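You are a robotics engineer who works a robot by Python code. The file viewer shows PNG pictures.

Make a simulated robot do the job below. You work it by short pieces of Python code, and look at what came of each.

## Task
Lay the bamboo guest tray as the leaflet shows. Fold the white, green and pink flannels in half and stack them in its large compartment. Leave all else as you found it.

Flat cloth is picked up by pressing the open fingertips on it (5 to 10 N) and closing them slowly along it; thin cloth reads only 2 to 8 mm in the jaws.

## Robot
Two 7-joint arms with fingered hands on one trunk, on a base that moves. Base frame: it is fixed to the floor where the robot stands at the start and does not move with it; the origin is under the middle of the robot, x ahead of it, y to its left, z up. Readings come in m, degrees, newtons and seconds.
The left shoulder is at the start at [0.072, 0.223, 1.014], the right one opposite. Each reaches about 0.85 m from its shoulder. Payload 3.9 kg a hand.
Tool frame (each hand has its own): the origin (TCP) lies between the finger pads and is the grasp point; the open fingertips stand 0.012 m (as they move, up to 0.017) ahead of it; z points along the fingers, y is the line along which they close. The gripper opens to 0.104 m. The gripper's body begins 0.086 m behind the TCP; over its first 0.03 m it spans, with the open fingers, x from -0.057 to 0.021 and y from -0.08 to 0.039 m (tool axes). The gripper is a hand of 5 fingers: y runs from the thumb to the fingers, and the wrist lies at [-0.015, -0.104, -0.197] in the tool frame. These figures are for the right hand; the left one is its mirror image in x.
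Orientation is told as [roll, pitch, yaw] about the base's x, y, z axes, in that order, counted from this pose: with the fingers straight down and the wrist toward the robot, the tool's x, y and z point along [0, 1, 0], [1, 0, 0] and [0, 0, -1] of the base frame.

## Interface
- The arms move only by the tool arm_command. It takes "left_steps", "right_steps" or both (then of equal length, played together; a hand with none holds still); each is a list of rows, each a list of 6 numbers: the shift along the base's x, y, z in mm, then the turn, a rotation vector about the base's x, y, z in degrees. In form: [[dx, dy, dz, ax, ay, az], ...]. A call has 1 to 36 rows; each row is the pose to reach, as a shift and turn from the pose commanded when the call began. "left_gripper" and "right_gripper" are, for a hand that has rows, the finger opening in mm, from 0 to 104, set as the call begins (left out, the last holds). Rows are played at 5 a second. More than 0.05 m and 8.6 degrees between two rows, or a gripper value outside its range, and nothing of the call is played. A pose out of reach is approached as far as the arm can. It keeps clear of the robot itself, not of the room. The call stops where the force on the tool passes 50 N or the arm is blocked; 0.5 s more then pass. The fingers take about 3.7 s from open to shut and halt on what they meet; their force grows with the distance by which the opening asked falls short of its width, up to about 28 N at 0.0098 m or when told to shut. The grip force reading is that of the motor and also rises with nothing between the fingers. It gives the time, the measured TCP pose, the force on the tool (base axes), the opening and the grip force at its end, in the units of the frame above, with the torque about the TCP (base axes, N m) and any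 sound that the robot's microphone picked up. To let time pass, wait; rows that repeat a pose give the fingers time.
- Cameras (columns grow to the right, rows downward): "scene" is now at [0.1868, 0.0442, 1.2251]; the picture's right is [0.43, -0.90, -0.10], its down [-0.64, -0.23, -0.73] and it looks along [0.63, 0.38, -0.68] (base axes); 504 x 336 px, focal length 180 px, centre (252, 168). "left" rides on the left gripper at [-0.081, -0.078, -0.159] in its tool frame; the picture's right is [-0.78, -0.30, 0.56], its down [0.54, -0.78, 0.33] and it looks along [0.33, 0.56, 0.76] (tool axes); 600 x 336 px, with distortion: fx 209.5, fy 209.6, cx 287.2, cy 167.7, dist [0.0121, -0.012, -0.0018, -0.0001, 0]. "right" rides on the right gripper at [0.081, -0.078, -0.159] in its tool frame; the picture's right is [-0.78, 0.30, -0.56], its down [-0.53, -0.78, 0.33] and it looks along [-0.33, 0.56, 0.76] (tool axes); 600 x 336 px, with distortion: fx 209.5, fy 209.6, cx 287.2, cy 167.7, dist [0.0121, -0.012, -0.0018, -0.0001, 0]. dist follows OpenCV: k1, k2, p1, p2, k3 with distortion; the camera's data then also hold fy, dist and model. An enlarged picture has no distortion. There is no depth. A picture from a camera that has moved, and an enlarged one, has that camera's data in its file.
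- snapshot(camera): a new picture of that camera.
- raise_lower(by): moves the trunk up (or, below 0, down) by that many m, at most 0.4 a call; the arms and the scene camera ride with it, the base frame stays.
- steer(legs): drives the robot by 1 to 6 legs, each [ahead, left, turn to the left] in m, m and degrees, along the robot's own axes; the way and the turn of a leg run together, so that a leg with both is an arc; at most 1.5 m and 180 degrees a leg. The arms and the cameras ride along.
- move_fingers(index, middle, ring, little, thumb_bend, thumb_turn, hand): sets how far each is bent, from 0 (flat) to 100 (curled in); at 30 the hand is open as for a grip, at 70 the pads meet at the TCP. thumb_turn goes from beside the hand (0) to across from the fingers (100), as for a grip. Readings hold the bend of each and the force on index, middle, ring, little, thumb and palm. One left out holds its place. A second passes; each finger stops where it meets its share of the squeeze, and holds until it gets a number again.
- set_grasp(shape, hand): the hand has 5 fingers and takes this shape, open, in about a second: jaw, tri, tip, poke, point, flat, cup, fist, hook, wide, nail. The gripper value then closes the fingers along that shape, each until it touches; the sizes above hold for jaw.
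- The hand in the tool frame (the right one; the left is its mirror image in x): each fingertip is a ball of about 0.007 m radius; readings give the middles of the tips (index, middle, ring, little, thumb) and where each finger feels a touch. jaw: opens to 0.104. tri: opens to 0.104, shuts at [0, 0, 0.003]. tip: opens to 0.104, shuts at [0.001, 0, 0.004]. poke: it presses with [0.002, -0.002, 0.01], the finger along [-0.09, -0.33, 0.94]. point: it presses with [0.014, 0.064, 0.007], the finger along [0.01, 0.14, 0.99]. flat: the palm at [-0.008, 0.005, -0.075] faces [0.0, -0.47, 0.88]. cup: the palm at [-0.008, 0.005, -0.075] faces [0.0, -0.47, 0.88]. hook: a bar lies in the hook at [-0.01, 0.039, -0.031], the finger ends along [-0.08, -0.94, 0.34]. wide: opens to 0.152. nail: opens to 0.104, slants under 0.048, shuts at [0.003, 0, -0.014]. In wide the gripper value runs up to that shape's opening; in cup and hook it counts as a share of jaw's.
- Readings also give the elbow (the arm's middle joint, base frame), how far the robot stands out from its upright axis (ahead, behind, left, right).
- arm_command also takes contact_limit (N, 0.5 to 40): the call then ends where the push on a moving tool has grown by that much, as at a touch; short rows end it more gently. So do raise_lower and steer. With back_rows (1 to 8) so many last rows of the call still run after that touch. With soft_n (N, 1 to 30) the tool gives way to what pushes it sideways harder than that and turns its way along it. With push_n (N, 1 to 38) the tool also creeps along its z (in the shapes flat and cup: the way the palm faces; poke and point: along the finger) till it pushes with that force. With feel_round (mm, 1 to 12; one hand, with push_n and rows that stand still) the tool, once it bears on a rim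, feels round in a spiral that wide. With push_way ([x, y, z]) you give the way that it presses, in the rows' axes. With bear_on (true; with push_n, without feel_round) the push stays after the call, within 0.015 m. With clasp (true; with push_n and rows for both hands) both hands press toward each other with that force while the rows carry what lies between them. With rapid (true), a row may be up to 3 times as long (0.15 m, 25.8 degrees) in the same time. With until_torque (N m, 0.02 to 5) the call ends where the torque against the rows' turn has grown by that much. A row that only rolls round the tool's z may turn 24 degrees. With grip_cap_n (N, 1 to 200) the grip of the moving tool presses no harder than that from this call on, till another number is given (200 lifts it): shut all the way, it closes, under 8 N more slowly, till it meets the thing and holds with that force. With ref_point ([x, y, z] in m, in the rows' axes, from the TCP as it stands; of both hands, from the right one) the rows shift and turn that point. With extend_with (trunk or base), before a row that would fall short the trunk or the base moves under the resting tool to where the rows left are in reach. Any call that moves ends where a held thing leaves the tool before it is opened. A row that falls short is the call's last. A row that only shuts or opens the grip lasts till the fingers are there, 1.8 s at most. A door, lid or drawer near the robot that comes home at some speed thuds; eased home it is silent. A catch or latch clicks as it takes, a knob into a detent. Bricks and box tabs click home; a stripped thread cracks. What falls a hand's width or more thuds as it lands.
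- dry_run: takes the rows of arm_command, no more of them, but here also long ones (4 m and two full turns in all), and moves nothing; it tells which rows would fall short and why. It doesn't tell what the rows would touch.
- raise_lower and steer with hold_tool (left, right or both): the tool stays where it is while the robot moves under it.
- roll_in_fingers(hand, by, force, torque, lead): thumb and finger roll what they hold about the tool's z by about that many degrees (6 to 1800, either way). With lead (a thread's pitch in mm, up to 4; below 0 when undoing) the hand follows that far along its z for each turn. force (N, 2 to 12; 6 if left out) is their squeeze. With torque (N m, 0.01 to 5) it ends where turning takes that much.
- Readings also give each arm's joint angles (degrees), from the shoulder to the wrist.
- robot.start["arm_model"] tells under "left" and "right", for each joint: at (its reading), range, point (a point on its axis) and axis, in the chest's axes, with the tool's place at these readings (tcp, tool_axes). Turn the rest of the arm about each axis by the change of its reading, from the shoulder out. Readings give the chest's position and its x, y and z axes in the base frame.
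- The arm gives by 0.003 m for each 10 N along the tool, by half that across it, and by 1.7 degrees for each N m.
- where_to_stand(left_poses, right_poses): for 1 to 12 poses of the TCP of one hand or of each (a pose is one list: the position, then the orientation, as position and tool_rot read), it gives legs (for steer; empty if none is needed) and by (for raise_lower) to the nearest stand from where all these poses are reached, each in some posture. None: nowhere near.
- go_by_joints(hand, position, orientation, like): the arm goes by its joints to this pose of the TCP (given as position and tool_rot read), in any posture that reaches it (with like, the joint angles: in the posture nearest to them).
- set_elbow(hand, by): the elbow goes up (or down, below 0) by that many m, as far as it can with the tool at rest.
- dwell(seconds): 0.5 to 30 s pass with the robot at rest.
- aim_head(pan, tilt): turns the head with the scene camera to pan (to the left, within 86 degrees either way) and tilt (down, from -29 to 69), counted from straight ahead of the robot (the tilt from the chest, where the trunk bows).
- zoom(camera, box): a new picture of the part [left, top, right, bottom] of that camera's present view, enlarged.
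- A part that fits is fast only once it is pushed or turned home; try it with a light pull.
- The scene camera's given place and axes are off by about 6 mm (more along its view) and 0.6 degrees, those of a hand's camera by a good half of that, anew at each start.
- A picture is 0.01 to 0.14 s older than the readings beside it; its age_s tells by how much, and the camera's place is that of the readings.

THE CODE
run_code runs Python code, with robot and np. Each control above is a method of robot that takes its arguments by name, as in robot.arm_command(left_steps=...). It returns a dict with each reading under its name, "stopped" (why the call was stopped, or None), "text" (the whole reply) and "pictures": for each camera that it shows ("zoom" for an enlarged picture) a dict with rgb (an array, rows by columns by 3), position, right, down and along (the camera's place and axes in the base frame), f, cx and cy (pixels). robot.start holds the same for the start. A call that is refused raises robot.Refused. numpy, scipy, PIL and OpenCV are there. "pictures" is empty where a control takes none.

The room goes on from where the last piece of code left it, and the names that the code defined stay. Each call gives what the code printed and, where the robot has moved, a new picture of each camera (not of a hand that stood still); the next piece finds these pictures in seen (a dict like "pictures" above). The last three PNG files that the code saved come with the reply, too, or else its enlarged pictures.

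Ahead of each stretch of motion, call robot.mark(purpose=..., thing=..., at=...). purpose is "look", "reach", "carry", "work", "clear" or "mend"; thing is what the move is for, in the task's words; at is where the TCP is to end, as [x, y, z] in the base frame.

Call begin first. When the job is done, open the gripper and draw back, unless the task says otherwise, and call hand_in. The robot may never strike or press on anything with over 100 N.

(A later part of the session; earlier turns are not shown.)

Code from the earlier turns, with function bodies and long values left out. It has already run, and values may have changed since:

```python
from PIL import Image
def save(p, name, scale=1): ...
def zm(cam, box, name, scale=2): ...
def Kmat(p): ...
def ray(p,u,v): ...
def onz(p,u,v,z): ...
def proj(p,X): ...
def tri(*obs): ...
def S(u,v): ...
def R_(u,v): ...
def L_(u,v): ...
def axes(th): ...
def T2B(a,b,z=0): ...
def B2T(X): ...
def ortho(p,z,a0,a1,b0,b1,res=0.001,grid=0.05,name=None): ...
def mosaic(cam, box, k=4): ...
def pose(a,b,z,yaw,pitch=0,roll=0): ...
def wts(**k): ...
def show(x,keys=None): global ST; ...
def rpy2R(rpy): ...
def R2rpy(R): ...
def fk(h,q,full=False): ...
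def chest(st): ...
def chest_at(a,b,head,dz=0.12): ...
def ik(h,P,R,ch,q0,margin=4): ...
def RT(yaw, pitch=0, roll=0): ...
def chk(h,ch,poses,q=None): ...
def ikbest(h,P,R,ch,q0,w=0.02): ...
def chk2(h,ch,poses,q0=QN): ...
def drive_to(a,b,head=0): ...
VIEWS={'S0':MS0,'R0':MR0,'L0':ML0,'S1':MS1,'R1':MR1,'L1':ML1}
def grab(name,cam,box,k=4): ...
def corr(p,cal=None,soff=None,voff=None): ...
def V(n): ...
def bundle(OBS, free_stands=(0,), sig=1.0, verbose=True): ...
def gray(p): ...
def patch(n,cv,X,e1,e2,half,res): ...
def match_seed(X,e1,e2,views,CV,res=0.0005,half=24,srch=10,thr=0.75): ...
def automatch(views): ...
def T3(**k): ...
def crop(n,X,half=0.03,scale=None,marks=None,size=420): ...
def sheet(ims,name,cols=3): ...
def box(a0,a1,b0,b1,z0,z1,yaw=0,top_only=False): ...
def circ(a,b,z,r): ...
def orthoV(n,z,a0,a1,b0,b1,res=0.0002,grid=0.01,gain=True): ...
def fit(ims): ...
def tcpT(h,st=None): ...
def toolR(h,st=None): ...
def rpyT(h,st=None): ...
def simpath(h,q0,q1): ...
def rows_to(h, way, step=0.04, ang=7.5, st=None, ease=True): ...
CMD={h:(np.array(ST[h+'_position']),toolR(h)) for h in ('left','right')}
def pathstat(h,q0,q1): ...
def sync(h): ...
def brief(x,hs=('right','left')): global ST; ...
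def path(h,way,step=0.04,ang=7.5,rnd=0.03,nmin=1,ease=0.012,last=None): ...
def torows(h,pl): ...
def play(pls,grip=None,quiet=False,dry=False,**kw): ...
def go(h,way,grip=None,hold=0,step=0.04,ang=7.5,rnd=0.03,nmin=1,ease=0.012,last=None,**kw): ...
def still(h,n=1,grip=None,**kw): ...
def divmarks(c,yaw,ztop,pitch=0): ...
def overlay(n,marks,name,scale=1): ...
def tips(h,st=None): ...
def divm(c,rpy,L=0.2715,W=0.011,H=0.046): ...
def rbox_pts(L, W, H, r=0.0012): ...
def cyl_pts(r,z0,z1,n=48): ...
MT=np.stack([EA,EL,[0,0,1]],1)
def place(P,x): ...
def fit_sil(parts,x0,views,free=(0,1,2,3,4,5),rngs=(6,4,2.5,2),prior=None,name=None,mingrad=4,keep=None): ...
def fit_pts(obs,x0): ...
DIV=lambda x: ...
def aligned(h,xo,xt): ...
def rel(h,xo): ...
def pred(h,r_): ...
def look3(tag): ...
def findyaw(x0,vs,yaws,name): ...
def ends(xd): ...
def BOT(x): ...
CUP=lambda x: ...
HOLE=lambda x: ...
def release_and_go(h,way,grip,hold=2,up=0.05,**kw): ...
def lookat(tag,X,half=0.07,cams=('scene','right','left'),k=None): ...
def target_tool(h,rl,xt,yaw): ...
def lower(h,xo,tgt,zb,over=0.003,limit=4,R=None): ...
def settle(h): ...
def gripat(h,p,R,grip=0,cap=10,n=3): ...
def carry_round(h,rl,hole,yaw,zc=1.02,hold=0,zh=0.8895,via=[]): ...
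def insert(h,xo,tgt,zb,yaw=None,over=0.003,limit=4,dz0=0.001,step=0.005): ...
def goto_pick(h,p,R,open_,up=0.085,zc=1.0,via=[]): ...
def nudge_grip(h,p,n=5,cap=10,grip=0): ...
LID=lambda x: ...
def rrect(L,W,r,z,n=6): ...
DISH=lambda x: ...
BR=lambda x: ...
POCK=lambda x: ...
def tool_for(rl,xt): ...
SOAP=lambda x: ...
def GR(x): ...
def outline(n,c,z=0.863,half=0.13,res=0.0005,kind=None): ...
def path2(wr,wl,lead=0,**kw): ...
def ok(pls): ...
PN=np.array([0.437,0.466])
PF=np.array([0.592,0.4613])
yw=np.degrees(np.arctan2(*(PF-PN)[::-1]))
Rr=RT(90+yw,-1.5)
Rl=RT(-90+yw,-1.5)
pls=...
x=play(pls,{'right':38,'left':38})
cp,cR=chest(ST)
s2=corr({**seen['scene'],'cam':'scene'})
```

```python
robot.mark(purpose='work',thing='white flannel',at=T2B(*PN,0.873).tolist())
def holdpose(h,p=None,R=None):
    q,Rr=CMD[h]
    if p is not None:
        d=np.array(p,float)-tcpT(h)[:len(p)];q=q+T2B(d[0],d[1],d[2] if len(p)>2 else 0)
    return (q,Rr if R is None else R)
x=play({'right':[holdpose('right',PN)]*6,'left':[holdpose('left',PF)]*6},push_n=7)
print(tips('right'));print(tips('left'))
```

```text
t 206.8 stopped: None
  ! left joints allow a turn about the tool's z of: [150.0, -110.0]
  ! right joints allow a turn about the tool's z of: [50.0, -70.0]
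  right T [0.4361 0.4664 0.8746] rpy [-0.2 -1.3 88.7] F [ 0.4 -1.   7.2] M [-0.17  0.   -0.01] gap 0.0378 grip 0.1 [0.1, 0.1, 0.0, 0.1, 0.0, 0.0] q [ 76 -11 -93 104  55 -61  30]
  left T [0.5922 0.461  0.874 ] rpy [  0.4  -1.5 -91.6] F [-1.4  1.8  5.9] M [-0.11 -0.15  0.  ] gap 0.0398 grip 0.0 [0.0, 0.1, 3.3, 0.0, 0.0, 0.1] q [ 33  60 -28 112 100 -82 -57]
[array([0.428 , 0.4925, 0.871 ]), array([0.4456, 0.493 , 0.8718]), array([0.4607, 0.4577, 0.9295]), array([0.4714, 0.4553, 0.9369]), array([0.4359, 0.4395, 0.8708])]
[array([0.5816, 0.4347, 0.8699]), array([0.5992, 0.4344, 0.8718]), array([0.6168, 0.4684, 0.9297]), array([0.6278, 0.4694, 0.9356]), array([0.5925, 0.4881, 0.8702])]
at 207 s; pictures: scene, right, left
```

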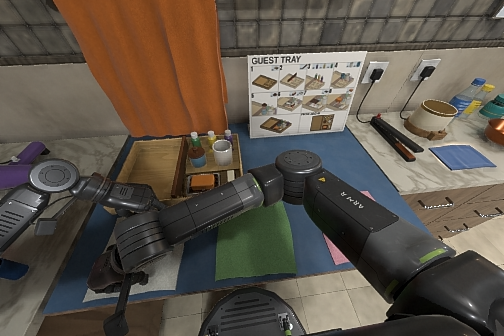

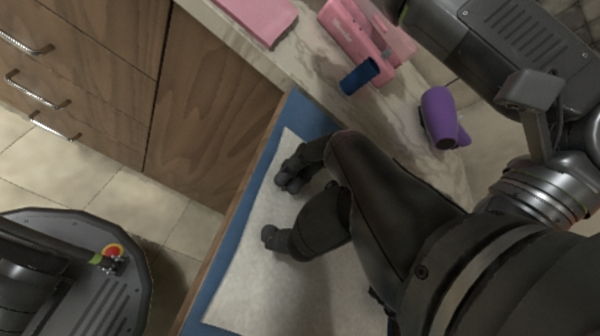

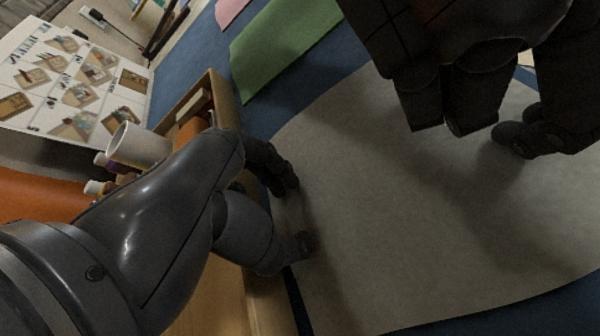

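```python
print(ST['text'])
grab('L58','left',[150,80,400,300],4);save(VIEWS['L58'],'a.png',1)
im=np.asarray(Image.open('a.png')).astype(float);Image.fromarray(np.clip(im*2.2,0,255).astype(np.uint8)).save('a.png')
```

```text
t: 206.8
left_position: [0.3395, 0.6693, 0.874]
left_tool_rot: [0.4, -1.5, -66.4]
left_ft_force: [-2.0, 1.0, 5.9]
left_mean force: [-0.87, 0.64, 3.19]
left_torque: [-0.04, -0.18, 0.0]
left_finger_gap: 0.0398
left_grasp_force: 0.0
left_shape: tri
left_bend: [56.0, 56.0, 95.0, 96.0, 54.0, 100.0]
left_finger forces: [0.0, 0.1, 3.3, 0.0, 0.0, 0.1]
left_fingertips: [[-0.0099, 0.0265, 0.0047], [0.0078, 0.0264, 0.0029], [0.0248, -0.0066, -0.0557], [0.0358, -0.0077, -0.0616], [-0.0004, -0.0271, 0.0031]]
left_touch: [-, -, [0.0342, 0.0233, -0.0299], -, -]
left_joint angles: [33.0, 60.4, -28.4, 111.6, 99.6, -81.7, -56.8]
left_elbow: [0.013, 0.798, 1.008]
right_position: [0.196, 0.6077, 0.8746]
right_tool_rot: [-0.2, -1.3, 113.9]
right_ft_force: [0.8, -0.7, 7.2]
right_mean force: [0.52, -0.34, 4.85]
right_torque: [-0.15, -0.07, -0.01]
right_finger_gap: 0.0378
right_grasp_force: 0.1
right_shape: tri
right_bend: [56.0, 56.0, 95.0, 96.0, 56.0, 100.0]
right_finger forces: [0.1, 0.1, 0.0, 0.1, 0.0, 0.0]
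right_fingertips: [[0.0087, 0.0258, 0.0042], [-0.0089, 0.0267, 0.0034], [-0.025, -0.0069, -0.055], [-0.0358, -0.0089, -0.0624], [-0.0004, -0.027, 0.0032]]
right_joint angles: [75.8, -11.0, -92.6, 103.8, 55.1, -60.6, 29.9]
right_elbow: [0.473, 0.303, 1.05]
left joints allow a turn about the tool's z of: [150.0, -110.0]
right joints allow a turn about the tool's z of: [50.0, -70.0]
trunk travel left (down, up): [-0.264, 0.127]
robot x, y, heading: [0.1148, 0.2862, 25.2]
stands out: [0.44, 0.39, 0.58, 0.28]
chest position: [0.1018, 0.2854, 1.149]
chest axes: [[0.9022, 0.4271, -0.0595], [-0.428, 0.9038, -0.0019], [0.0529, 0.0272, 0.9982]]
head pan, tilt: [-8.0, 45.0]
at 207 s; pictures: a.png
```

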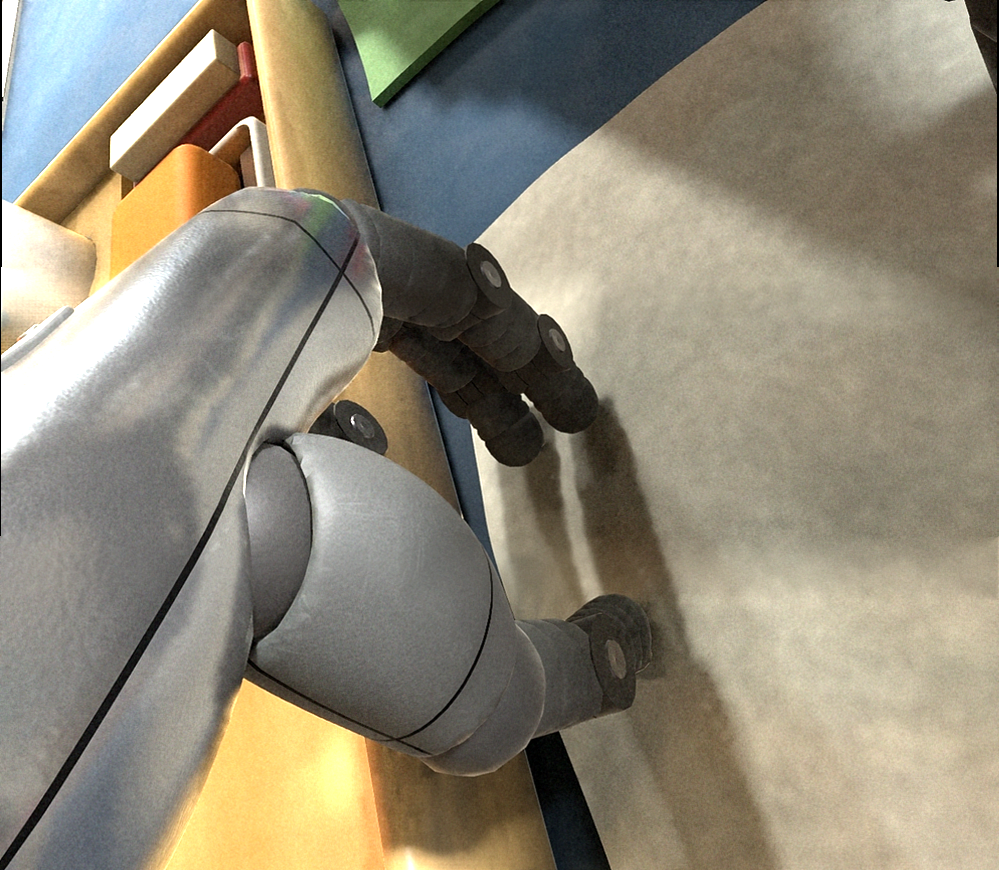

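```python
PF=np.array([0.584,0.4613])
p=tcpT('left');R=Rl
sync('left');sync('right')
q=CMD['left'][0]
pl=[(q+T2B(0,0,0.005),R),(q+T2B(-0.004,0,0.0055),R),(q+T2B(PF[0]-p[0],PF[1]-p[1],0.005),R),(q+T2B(PF[0]-p[0],PF[1]-p[1],0.001),R)]
x=play({'left':pl})
x=play({'right':[CMD['right']]*4,'left':[CMD['left']]*4},push_n=7)
print(ST['left_finger forces'])
assert max(ST['left_finger forces'][2:4])<0.5
x=play({'right':[CMD['right']]*10,'left':[CMD['left']]*10},{'right':0,'left':0},push_n=7)
print(x['right_fingertips']);print(x['left_fingertips'])
```

```text
t 208.1 stopped: None
  ! left joints allow a turn about the tool's z of: [150.0, -110.0]
  left T [0.5845 0.4617 0.8741] rpy [  0.   -1.5 -92. ] F [0.8 0.3 3. ] M [-0.05 -0.05  0.03] gap 0.0386 grip 0.0 [0.0, 0.0, 0.0, 0.1, 0.1, 0.0] q [ 32  61 -28 113 100 -81 -57]
t 209.5 stopped: None
  ! left joints allow a turn about the tool's z of: [150.0, -110.0]
  ! right joints allow a turn about the tool's z of: [50.0, -70.0]
  right T [0.436  0.4663 0.8744] rpy [-0.1 -1.3 88.7] F [-0.2 -1.3  7. ] M [-0.15  0.01 -0.03] gap 0.0343 grip 0.9 [0.0, 0.0, 0.1, 0.0, 0.1, 0.0] q [ 76 -11 -93 104  55 -61  30]
  left T [0.5844 0.4618 0.8736] rpy [  0.   -1.3 -92. ] F [0.2 1.9 7.3] M [ 0.15 -0.04  0.01] gap 0.0347 grip 0.8 [0.0, 0.0, 0.0, 0.0, 0.0, 0.0] q [ 32  61 -28 113 100 -82 -57]
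[0.0, 0.0, 0.0, 0.0, 0.0, 0.0]
t 212.3 stopped: None
  ! left joints allow a turn about the tool's z of: [150.0, -110.0]
  ! right joints allow a turn about the tool's z of: [50.0, -70.0]
  right T [0.4366 0.4676 0.8731] rpy [-0.1 -2.  88.7] F [1.2 3.3 7.6] M [ 0.14  0.03 -0.06] gap 0.0133 grip 8.0 [0.0, 0.0, 0.0, 0.0, 0.0, 0.0] q [ 75 -11 -93 104  54 -60  30]
  left T [0.585  0.4607 0.8735] rpy [  0.   -1.9 -92. ] F [ 1.9 -1.   6.9] M [-0.14  0.    0.06] gap 0.0043 grip 27.8 [0.1, 0.0, 0.0, 0.1, 0.0, 0.1] q [ 32  61 -28 113 100 -81 -57]
[[0.0079, 0.0141, 0.0048], [-0.0079, 0.0101, 0.0013], [-0.0252, -0.0053, -0.0663], [-0.0368, -0.0054, -0.0703], [-0.0002, -0.0078, 0.0011]]
[[-0.0114, 0.0123, 0.0045], [0.0049, 0.0094, 0.0026], [0.0267, -0.0051, -0.0651], [0.0371, -0.0047, -0.0697], [-0.0045, -0.0036, 0.0003]]
at 212 s; pictures: scene, right, left
```

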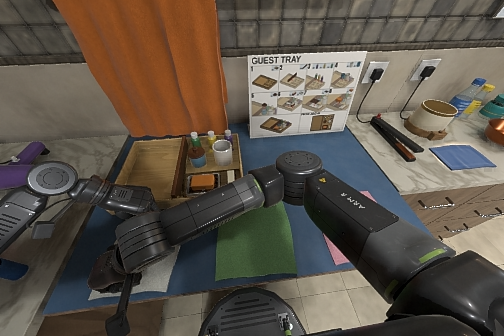

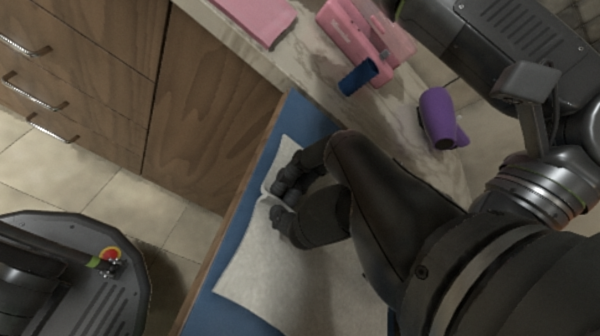

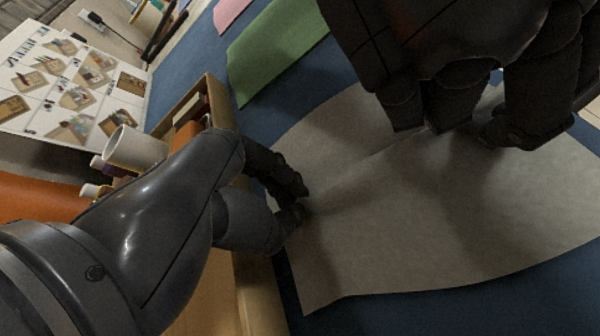

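```python
def bright(n,name,tgt=115,scale=1):
    im=VIEWS[n]['rgb'].astype(float);m=im[im.sum(2)>0].mean();im=np.clip(255*(im/255)**0.8*(tgt/(255*(m/255)**0.8)),0,255).astype(np.uint8)
    im=Image.fromarray(im)
    if scale!=1: im=im.resize((int(im.width*scale),int(im.height*scale)),Image.LANCZOS)
    im.save(name)
x=play({'right':[CMD['right']]*2},{'right':0},grip_cap_n=200);print(x['right_fingertips'])
grab('R59','right',[190,110,370,336],4);grab('L59','left',[220,60,600,336],3)
bright('R59','a.png');bright('L59','b.png')
```

```text
t 213.8 stopped: None
  ! right joints allow a turn about the tool's z of: [50.0, -70.0]
  right T [0.4338 0.4677 0.8736] rpy [-0.  -1.9 89. ] F [-3.   2.1  7.1] M [0.09 0.03 0.07] gap 0.0066 grip 28.0 [0.1, 0.0, 0.1, 0.0, 0.0, 0.1] q [ 75 -11 -93 104  55 -60  30]
[[0.0034, 0.0105, 0.004], [-0.0122, 0.0094, 0.0027], [-0.0248, -0.0037, -0.0644], [-0.0368, -0.0054, -0.0703], [-0.0029, -0.0062, 0.0007]]
at 214 s; pictures: scene, right, a.png, b.png
```

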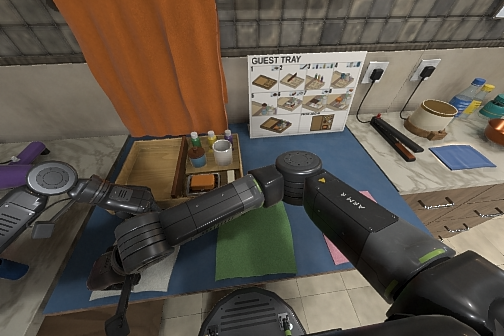

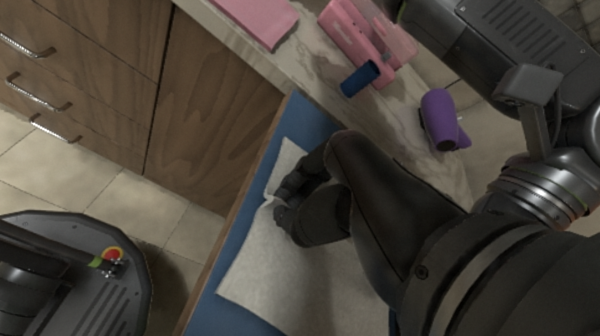

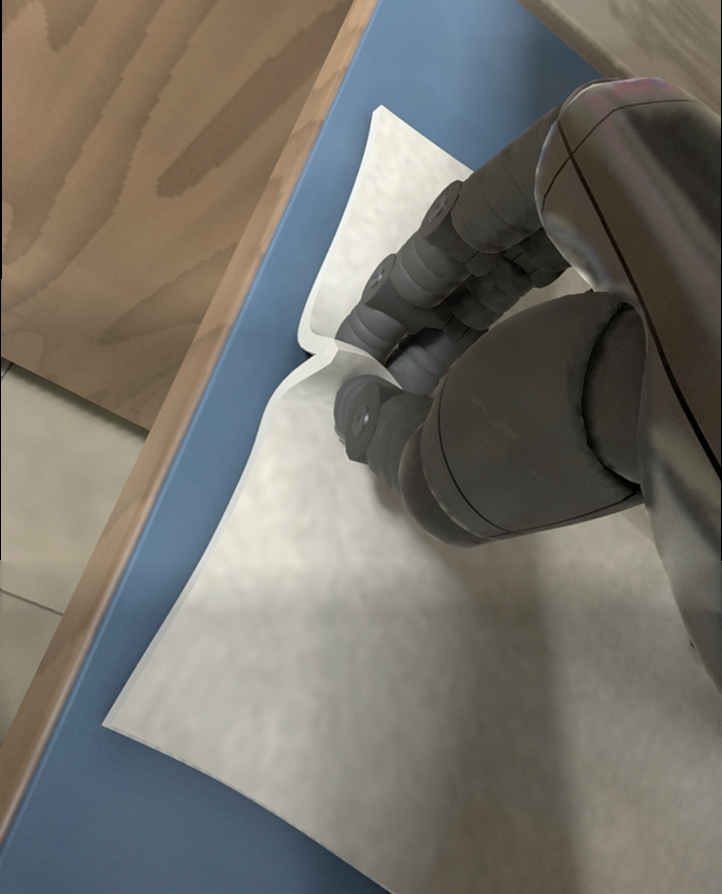

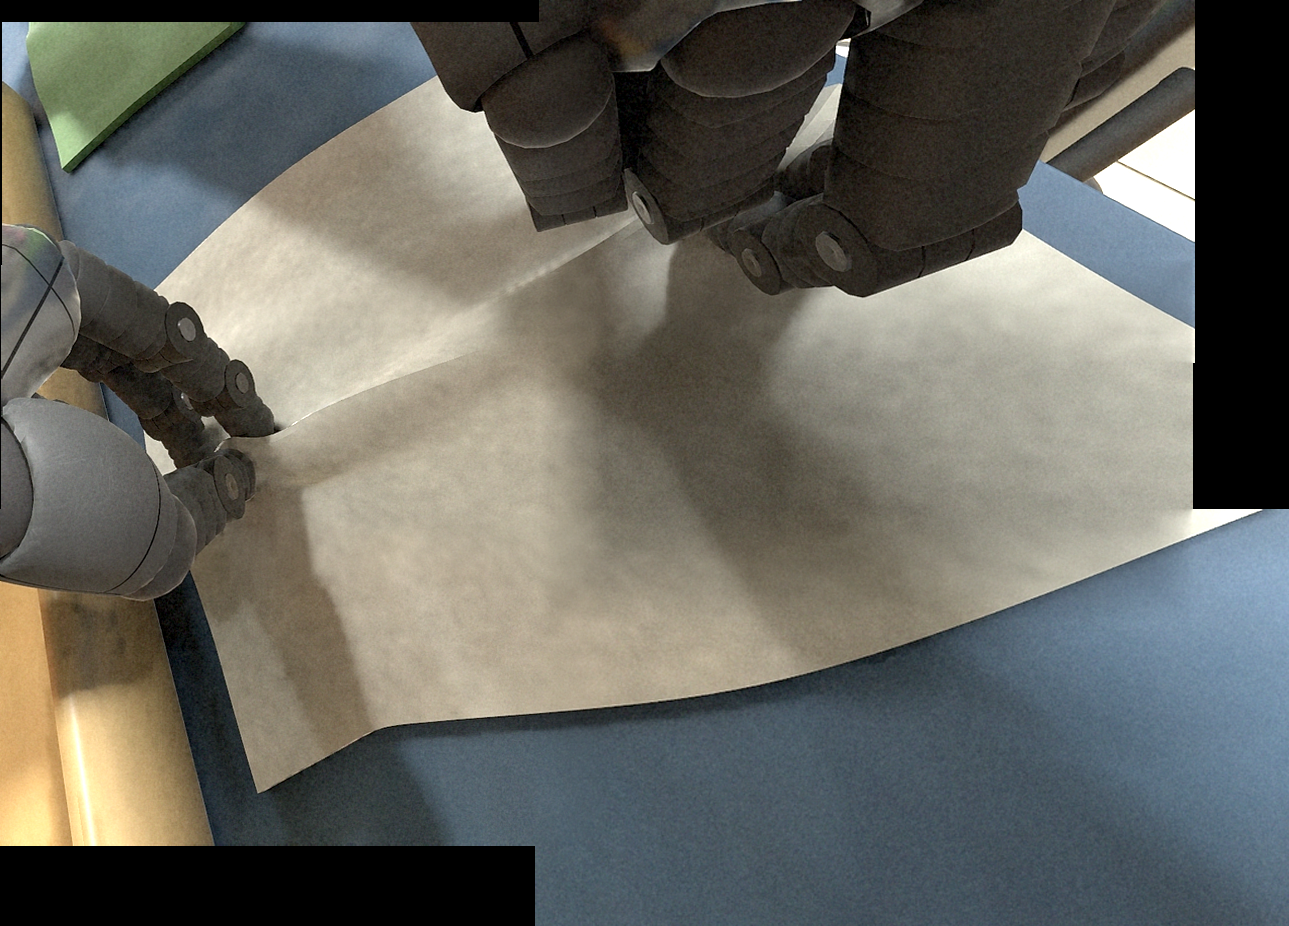

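```python
def both(way,sep,step=0.03,rnd=0.02,ease=0.006,last=None,ang=7.5):
    """way: list of (a_near,b,z,lean[,yaw]) for the fold line's near pinch; far pinch is sep further. lean>0: hands lean to the right"""
    wr=[];wl=[]
    for w in way:
        a,b,z,ln=w[:4];y=w[4] if len(w)>4 else 0
        wr.append(((a,b,z),RT(90+y,-1.5-ln)));wl.append(((a+sep*np.cos(np.radians(y)),b+sep*np.sin(np.radians(y)),z),RT(-90+y,-1.5+ln)))
    pr=path('right',wr,step=step,rnd=rnd,ease=ease,last=last,ang=ang);pl=path('left',wl,step=step,rnd=rnd,ease=ease,last=last,ang=ang)
    n=max(len(pr),len(pl))
    return {'right':path('right',wr,step=step,rnd=rnd,ease=ease,last=last,ang=ang,nmin=n),'left':path('left',wl,step=step,rnd=rnd,ease=ease,last=last,ang=ang,nmin=n)}
robot.mark(purpose='work',thing='white flannel',at=T2B(0.45,0.467,0.99).tolist())
SEP=0.150
pls=both([(0.435,0.467,0.90,0,-2),(0.437,0.467,0.99,0,-1)],SEP,step=0.018,ease=0.004,last=0.007)
assert ok(pls)
x=play(pls);print(B2T(ST['left_elbow']))
```

```text
t 216.5 stopped: None
  ! left joints allow a turn about the tool's z of: [150.0, -110.0]
  ! right joints allow a turn about the tool's z of: [50.0, -70.0]
  right T [0.4383 0.4657 0.9864] rpy [-0.2 -0.8 88.9] F [ 3.6  0.2 -0.2] M [ 0.01 -0.03  0.01] gap 0.0 grip 28.1 [0.0, 0.1, 0.0, 0.0, 0.0, 0.0] q [ 98 -12 -86 105  75 -59  34]
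  left T [0.5855 0.4652 0.9871] rpy [ -0.4  -1.5 -90.8] F [-3.8 -0.   0. ] M [-0.03  0.    0.03] gap 0.0012 grip 27.9 [0.0, 0.0, 0.0, 0.0, 0.1, 0.0] q [ 47  62 -24 114 109 -93 -44]
[0.3787 0.7203 1.042 ]
at 217 s; pictures: scene, right, left
```

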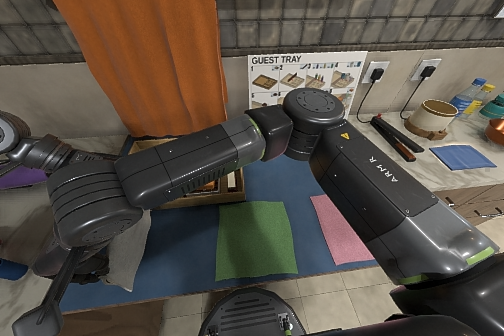

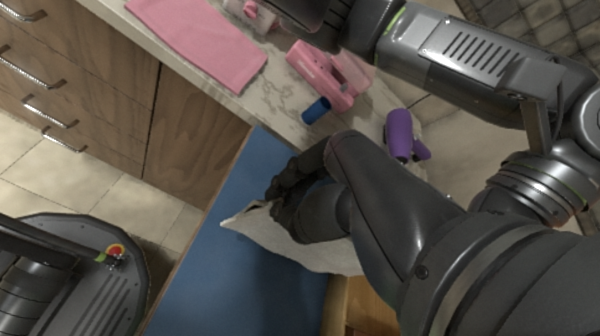

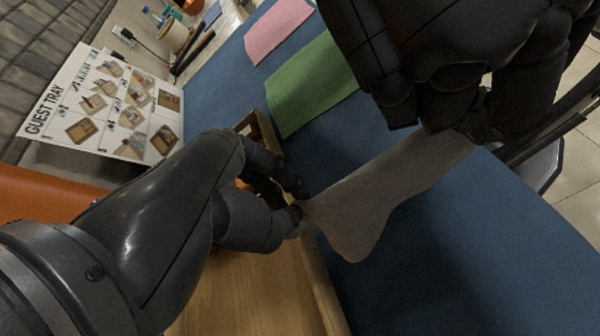

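```python
grab('R60','right',[190,150,400,310],4);grab('L60','left',[260,90,520,300],4);grab('S60','scene',[30,190,180,320],4)
bright('R60','a.png');bright('L60','b.png');bright('S60','c.png',scale=1.5)
print(tips('right'));print(tips('left'))
```

```text
[array([0.4274, 0.4706, 0.983 ]), array([0.4464, 0.4727, 0.9824]), array([0.4628, 0.4606, 1.0508]), array([0.4747, 0.4586, 1.0567]), array([0.4374, 0.4605, 0.9854])]
[array([0.5723, 0.4578, 0.9836]), array([0.5959, 0.4579, 0.9827]), array([0.6127, 0.4716, 1.0519]), array([0.6232, 0.4712, 1.0564]), array([0.5846, 0.4689, 0.9861])]
at 218 s; pictures: a.png, b.png, c.png
```

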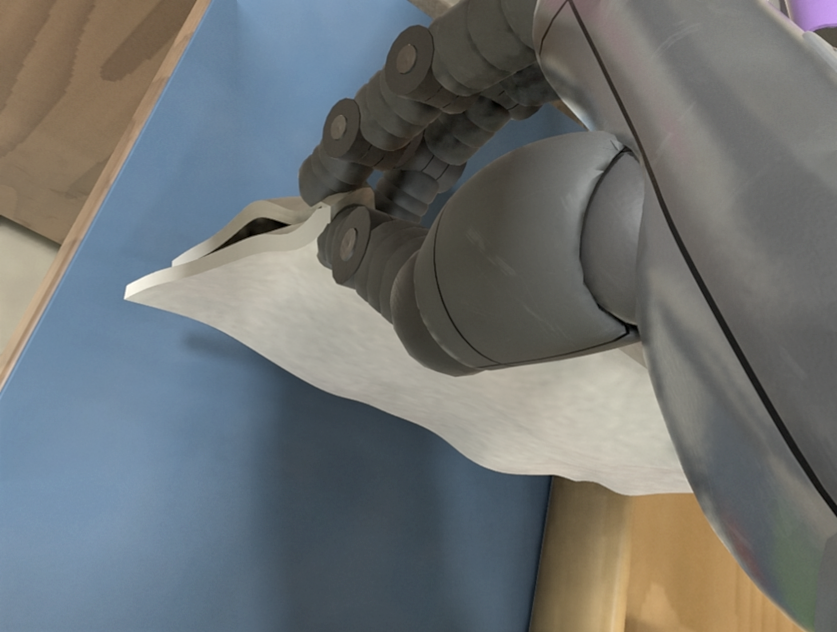

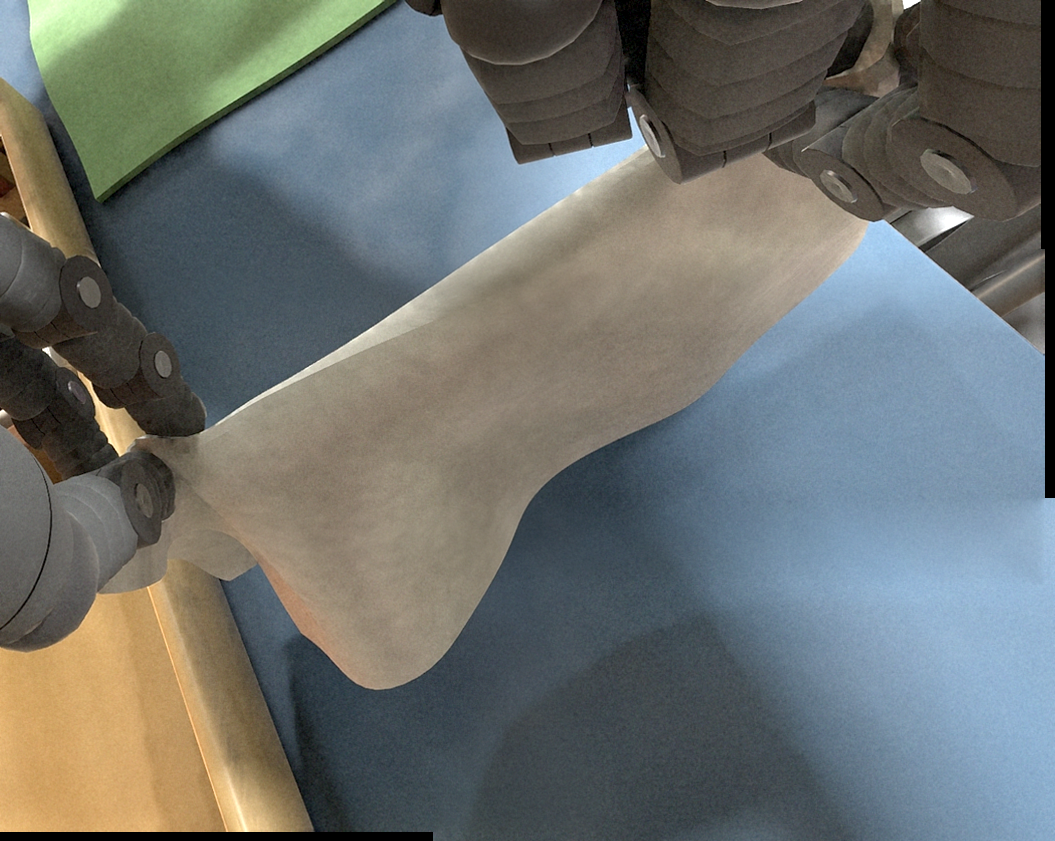

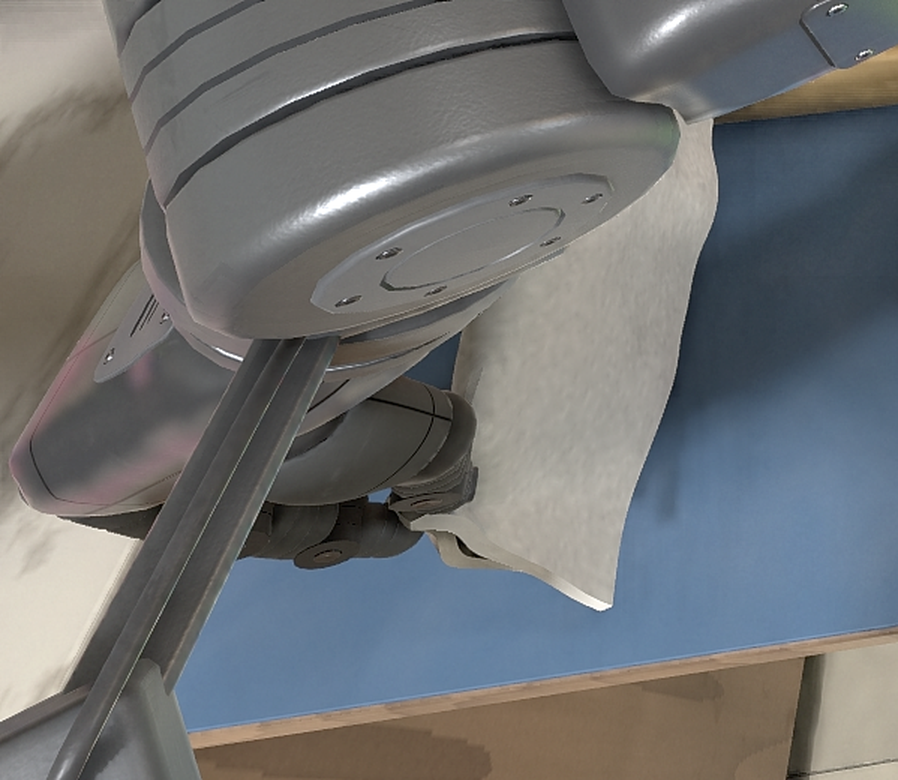

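```python
print(T3(R60=(127,294),S60=(605/1.5,608/1.5)))
SEP=0.148
def laypath(b0,b1,zf,an=0.675,L=0.09,lean=12):
    way=[]
    for t in np.linspace(0,1,6):
        th=np.radians(78*t);way.append((an,b0+(b1-b0)*np.sin(th)/np.sin(np.radians(78)),zf+0.021+(L-0.019)*(np.cos(th)-np.cos(np.radians(78)))/(1-np.cos(np.radians(78))),lean*(0.5+0.5*t)))
    return way
lw=laypath(0.556,0.464,0.867);print(np.round(lw,3))
pre=[(0.45,0.47,1.012,0),(0.66,0.55,1.012,6),(0.675,0.556,0.99,6)]
pls=both(pre+lw,SEP,step=0.03,rnd=0.02);print(len(pls['right']),ok(pls))
```

```text
(array([0.4155, 0.4503, 0.8957]), [0.0, 0.0])
[[ 0.675  0.556  0.959  6.   ]
 [ 0.675  0.531  0.956  7.2  ]
 [ 0.675  0.507  0.946  8.4  ]
 [ 0.675  0.487  0.931  9.6  ]
 [ 0.675  0.473  0.911 10.8  ]
 [ 0.675  0.464  0.888 12.   ]]
right hand would fall short: row 11, 12, 13 (row 11: joint 2 at its end (1 is at the shoulder); short by 0.015 m and 0.0 degrees; another posture of the arm reaches the last pose; with extend_with the robot looks for a place from which the rows are in reach)
left fingertips at the last pose, as now bent (base frame): [[0.537, 0.759, 0.879], [0.559, 0.77, 0.879], [0.573, 0.776, 0.949], [0.583, 0.779, 0.954], [0.544, 0.773, 0.884]]
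right fingertips at the last pose, as now bent (base frame): [[0.402, 0.707, 0.881], [0.418, 0.717, 0.882], [0.445, 0.7, 0.946], [0.456, 0.703, 0.951], [0.415, 0.702, 0.882]]
19 False
at 218 s; pictures: scene
```

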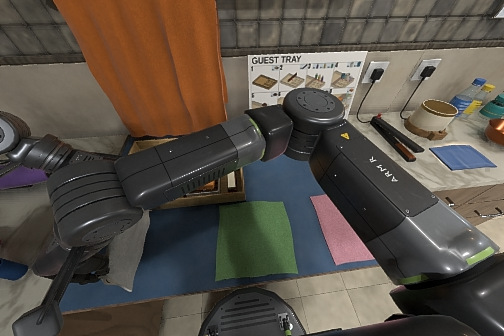

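```python
robot.mark(purpose='carry',thing='white flannel',at=T2B(0.675,0.464,0.888).tolist())
def drive(a,b,**kw):
    old={h:(np.array(ST[h+'_position']),toolR(h)) for h in CMD};leg=drive_to(a,b);print('leg',np.round(leg,3))
    if abs(leg[2])<0.5: leg[2]=0.0
    x=robot.steer(legs=[leg],**kw);brief(x)
    for h in CMD:
        D=toolR(h)@old[h][1].T;CMD[h]=(np.array(x[h+'_position'])+D@(CMD[h][0]-old[h][0]),D@CMD[h][1])
    print('base',B2T([*x['robot x, y, heading'][:2],0])[:2],x['robot x, y, heading'][2]);return x
pls=both([(0.45,0.47,1.014,0)],SEP,step=0.015,ease=0.008);x=play(pls,quiet=True)
x=drive(0.226,0.275)
pls=both([(0.655,0.548,1.014,6),(0.675,0.556,1.0,6),(0.675,0.556,0.975,6)],SEP,step=0.025,rnd=0.02,ease=0.005);print(len(pls['right']))
assert ok(pls)
x=play(pls);print(B2T(ST['left_elbow']))
```

```text
t 219.4 stopped: None
  ! left joints allow a turn about the tool's z of: [140.0, -110.0]
  ! right joints allow a turn about the tool's z of: [50.0, -70.0]
leg [0.    0.065 0.   ]
t 221.2 stopped: None
  right T [0.451  0.5315 1.0106] rpy [-0.3 -1.  89.6] F [ 2.5  0.6 -0.1] M [-0.06 -0.04  0.  ] gap 0.0 grip 28.0 [0.0, 0.1, 0.0, 0.1, 0.0, 0.0] q [105 -11 -87 102  83 -54  30]
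  left T [0.597  0.5339 1.011 ] rpy [ -0.5  -1.3 -90.1] F [-2.8 -0.   0.3] M [-0.01 -0.02  0.03] gap 0.0012 grip 27.8 [0.0, 0.1, 0.1, 0.0, 0.0, 0.0] q [ 53  60 -25 111 110 -96 -43]
base [0.2269 0.2756] 25.1
15
t 224.9 stopped: None
  ! left joints allow a turn about the tool's z of: [10.0, -110.0]
  ! right joints allow a turn about the tool's z of: [70.0, -20.0]
  right T [0.677  0.5543 0.9711] rpy [-0.3 -6.6 89.4] F [ 1.9  0.  -0.1] M [ 0.01 -0.04 -0.02] gap 0.0 grip 27.8 [0.0, 0.1, 0.0, 0.0, 0.0, 0.0] q [ 91 -13 -84  58 101 -53 -24]
  left T [0.8219 0.5576 0.9709] rpy [ -0.6   4.5 -90.1] F [-2.2  0.1  0.2] M [-0.07 -0.02  0.03] gap 0.0012 grip 28.2 [0.1, 0.0, 0.1, 0.0, 0.0, 0.0] q [  82   29  -46   43   87 -102  -78]
[0.5424 0.6477 1.104 ]
at 225 s; pictures: scene, right, left
```

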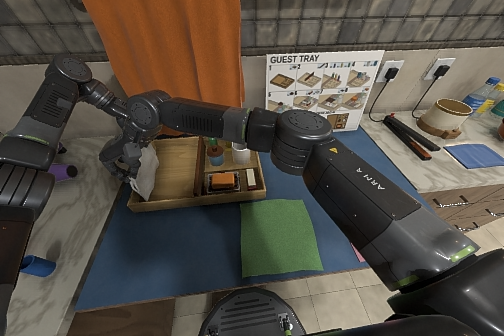

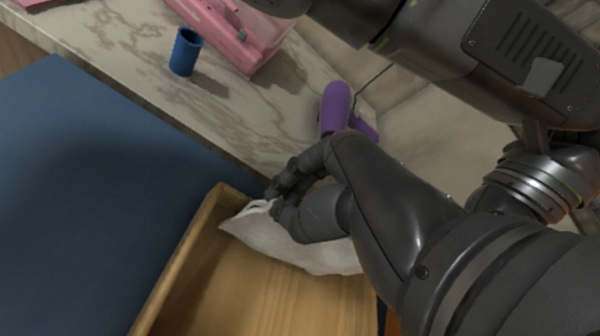

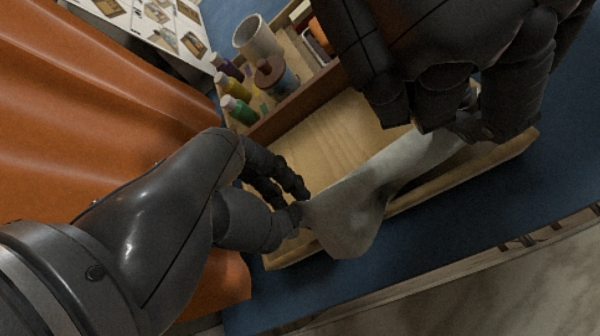

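```python
grab('L61','left',[260,90,560,300],3);bright('L61','a.png')
sync('left');sync('right');SEP=0.1455
lw=laypath(0.553,0.464,0.867)
pls=both(lw[1:],SEP,step=0.013,rnd=0.01,ease=0.005,last=0.004);print(len(pls['right']))
assert ok(pls)
x=play(pls)
grab('R62','right',[150,100,420,336],3);grab('L62','left',[220,60,600,336],3);grab('S62','scene',[110,120,230,220],5)
bright('L62','b.png');bright('R62','c.png')
```

```text
13
t 228.4 stopped: None
  ! left joints allow a turn about the tool's z of: [20.0, -110.0]
  ! right joints allow a turn about the tool's z of: [10.0, -70.0]
  right T [0.6742 0.4649 0.889 ] rpy [  0.  -13.8  90.2] F [2.6 0.6 1.7] M [-0.04 -0.02  0.  ] gap 0.0 grip 28.2 [0.1, 0.1, 0.0, 0.0, 0.1, 0.0] q [ 80   7 -88  78  99 -41 -29]
  left T [0.8206 0.4635 0.8884] rpy [ -0.1  10.6 -89.8] F [-3.1  0.   0.8] M [-0.04  0.01  0.02] gap 0.0012 grip 28.8 [0.1, 0.0, 0.1, 0.0, 0.0, 0.1] q [ 74  23 -52  53  82 -91 -67]
at 228 s; pictures: scene, right, left, a.png, b.png, c.png
```

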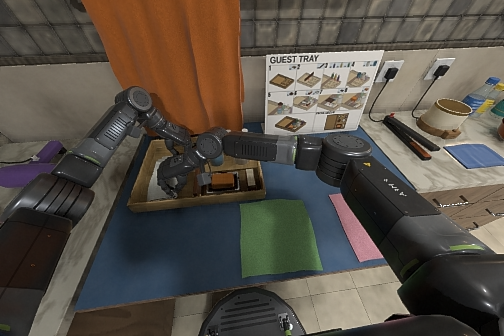

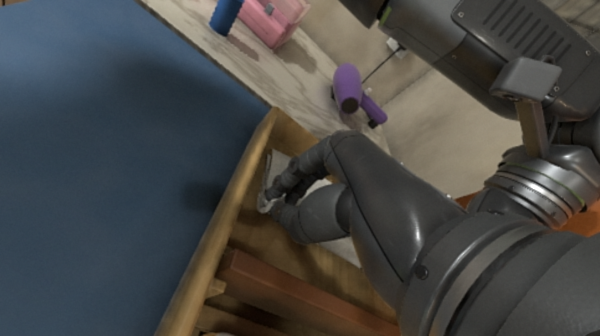

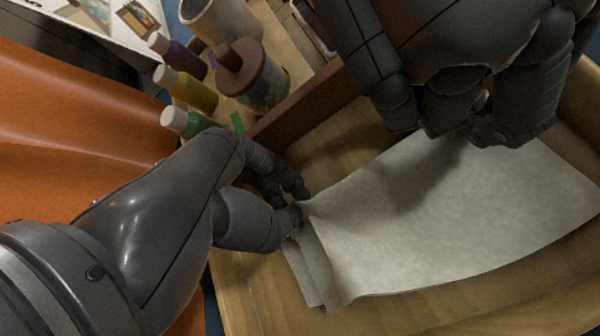

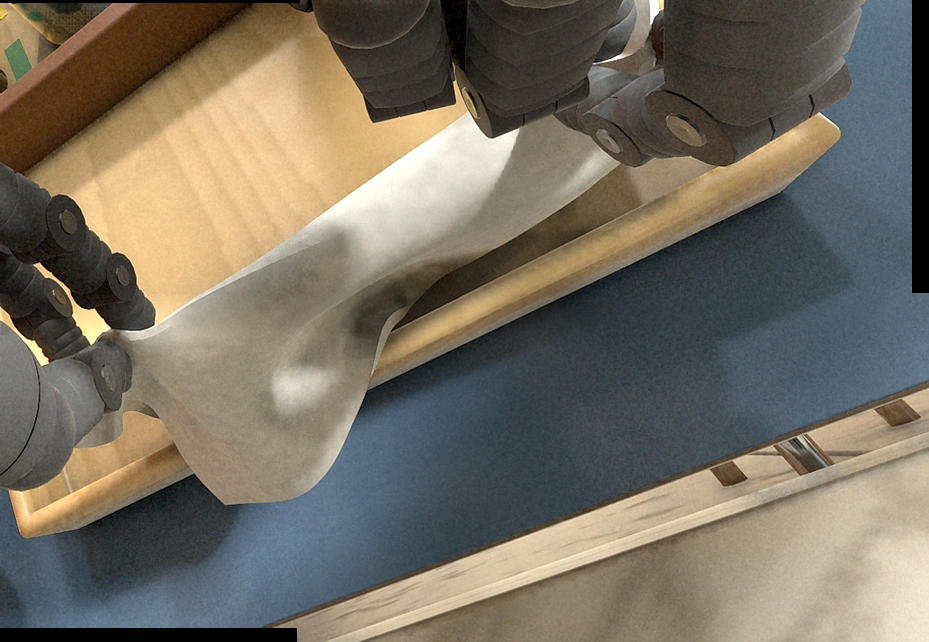

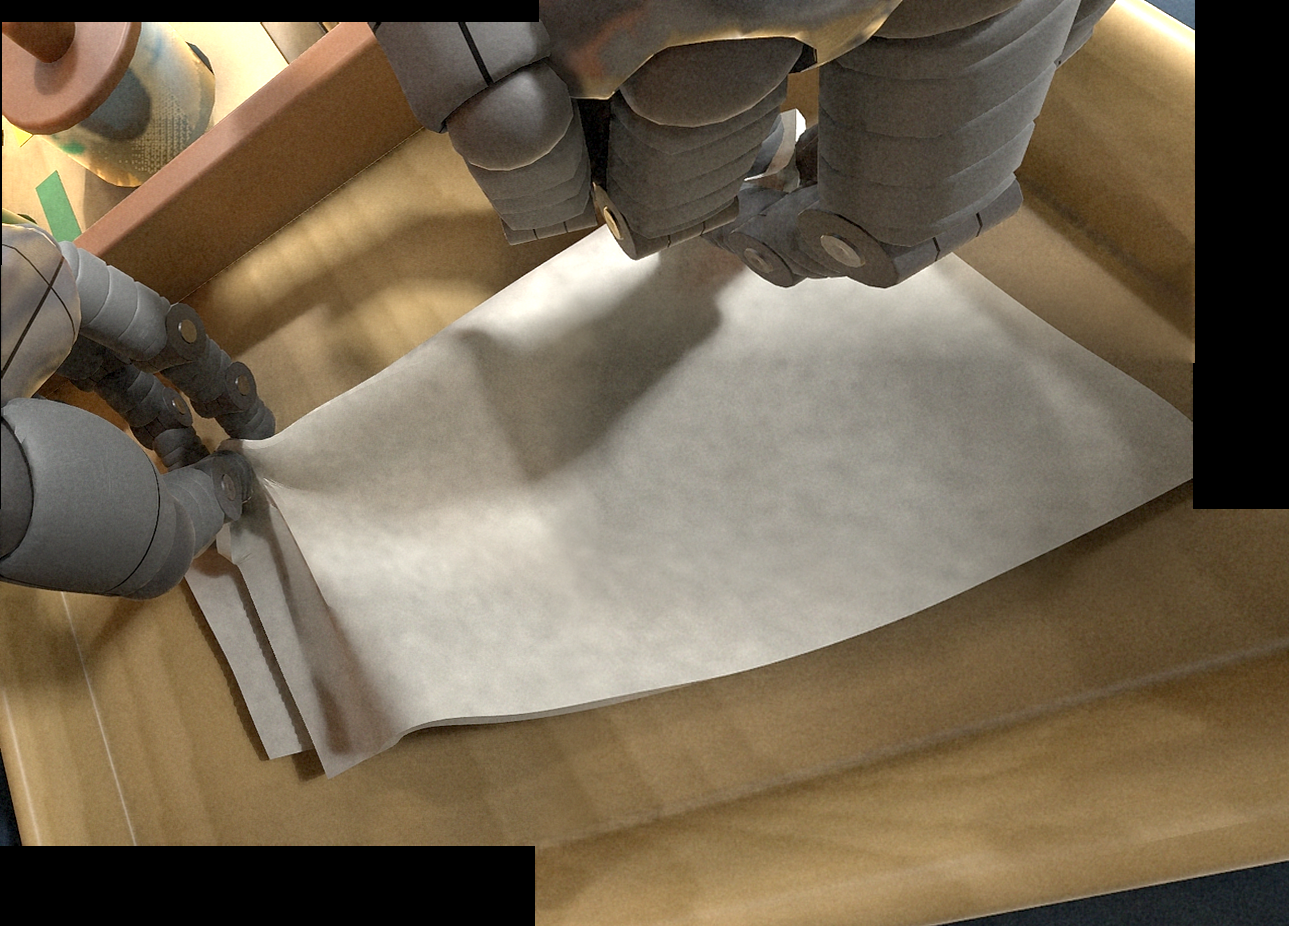

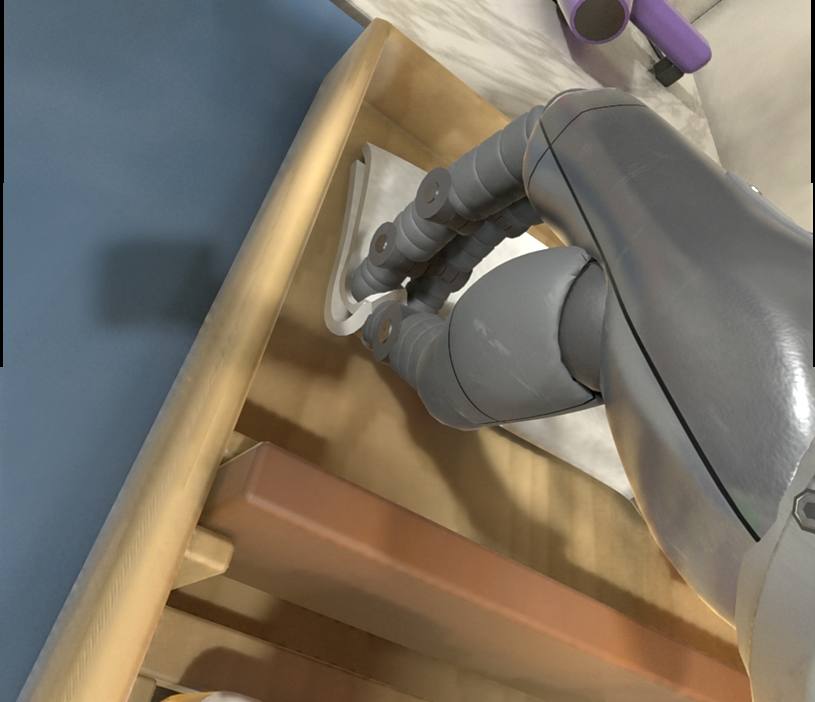

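```python
robot.mark(purpose='clear',thing='white flannel',at=T2B(0.675,0.455,0.96).tolist())
def offs(lst): return {h:[(CMD[h][0]+T2B(*d),CMD[h][1]) for d in lst] for h in ('right','left')}
x=play(offs([(0,-0.002,0.002),(0,-0.004,0.004),(0,-0.005,0.006),(0,-0.006,0.008),(0,-0.007,0.012),(0,-0.008,0.018),(0,-0.010,0.028),(0,-0.012,0.042),(0,-0.012,0.056),(0,-0.012,0.066)]),{'right':24,'left':24})
grab('R63','right',[150,100,420,336],3);grab('L63','left',[220,60,600,336],3);grab('S63','scene',[110,120,230,220],5)
bright('L63','b.png');bright('R63','c.png');bright('S63','a.png',scale=1.5)
```

```text
t 230.9 stopped: None
  ! left joints allow a turn about the tool's z of: [30.0, -110.0]
  ! right joints allow a turn about the tool's z of: [160.0, -70.0]
  right T [0.6735 0.4526 0.9533] rpy [  0.1 -13.6  90.1] F [-0.3 -0.1 -0.4] M [ 0.01 -0.02 -0.03] gap 0.0222 grip 0.1 [0.1, 0.0, 0.0, 0.1, 0.0, 0.0] q [ 86   9 -85  83 101 -45 -24]
  left T [0.8207 0.452  0.9549] rpy [  0.   10.6 -89.8] F [-0.   0.2  0.5] M [-0.01 -0.03 -0.01] gap 0.0246 grip 0.0 [0.1, 0.0, 0.1, 0.0, 0.0, 0.1] q [ 80  22 -50  54  82 -97 -63]
at 231 s; pictures: scene, right, left, b.png, c.png, a.png
```

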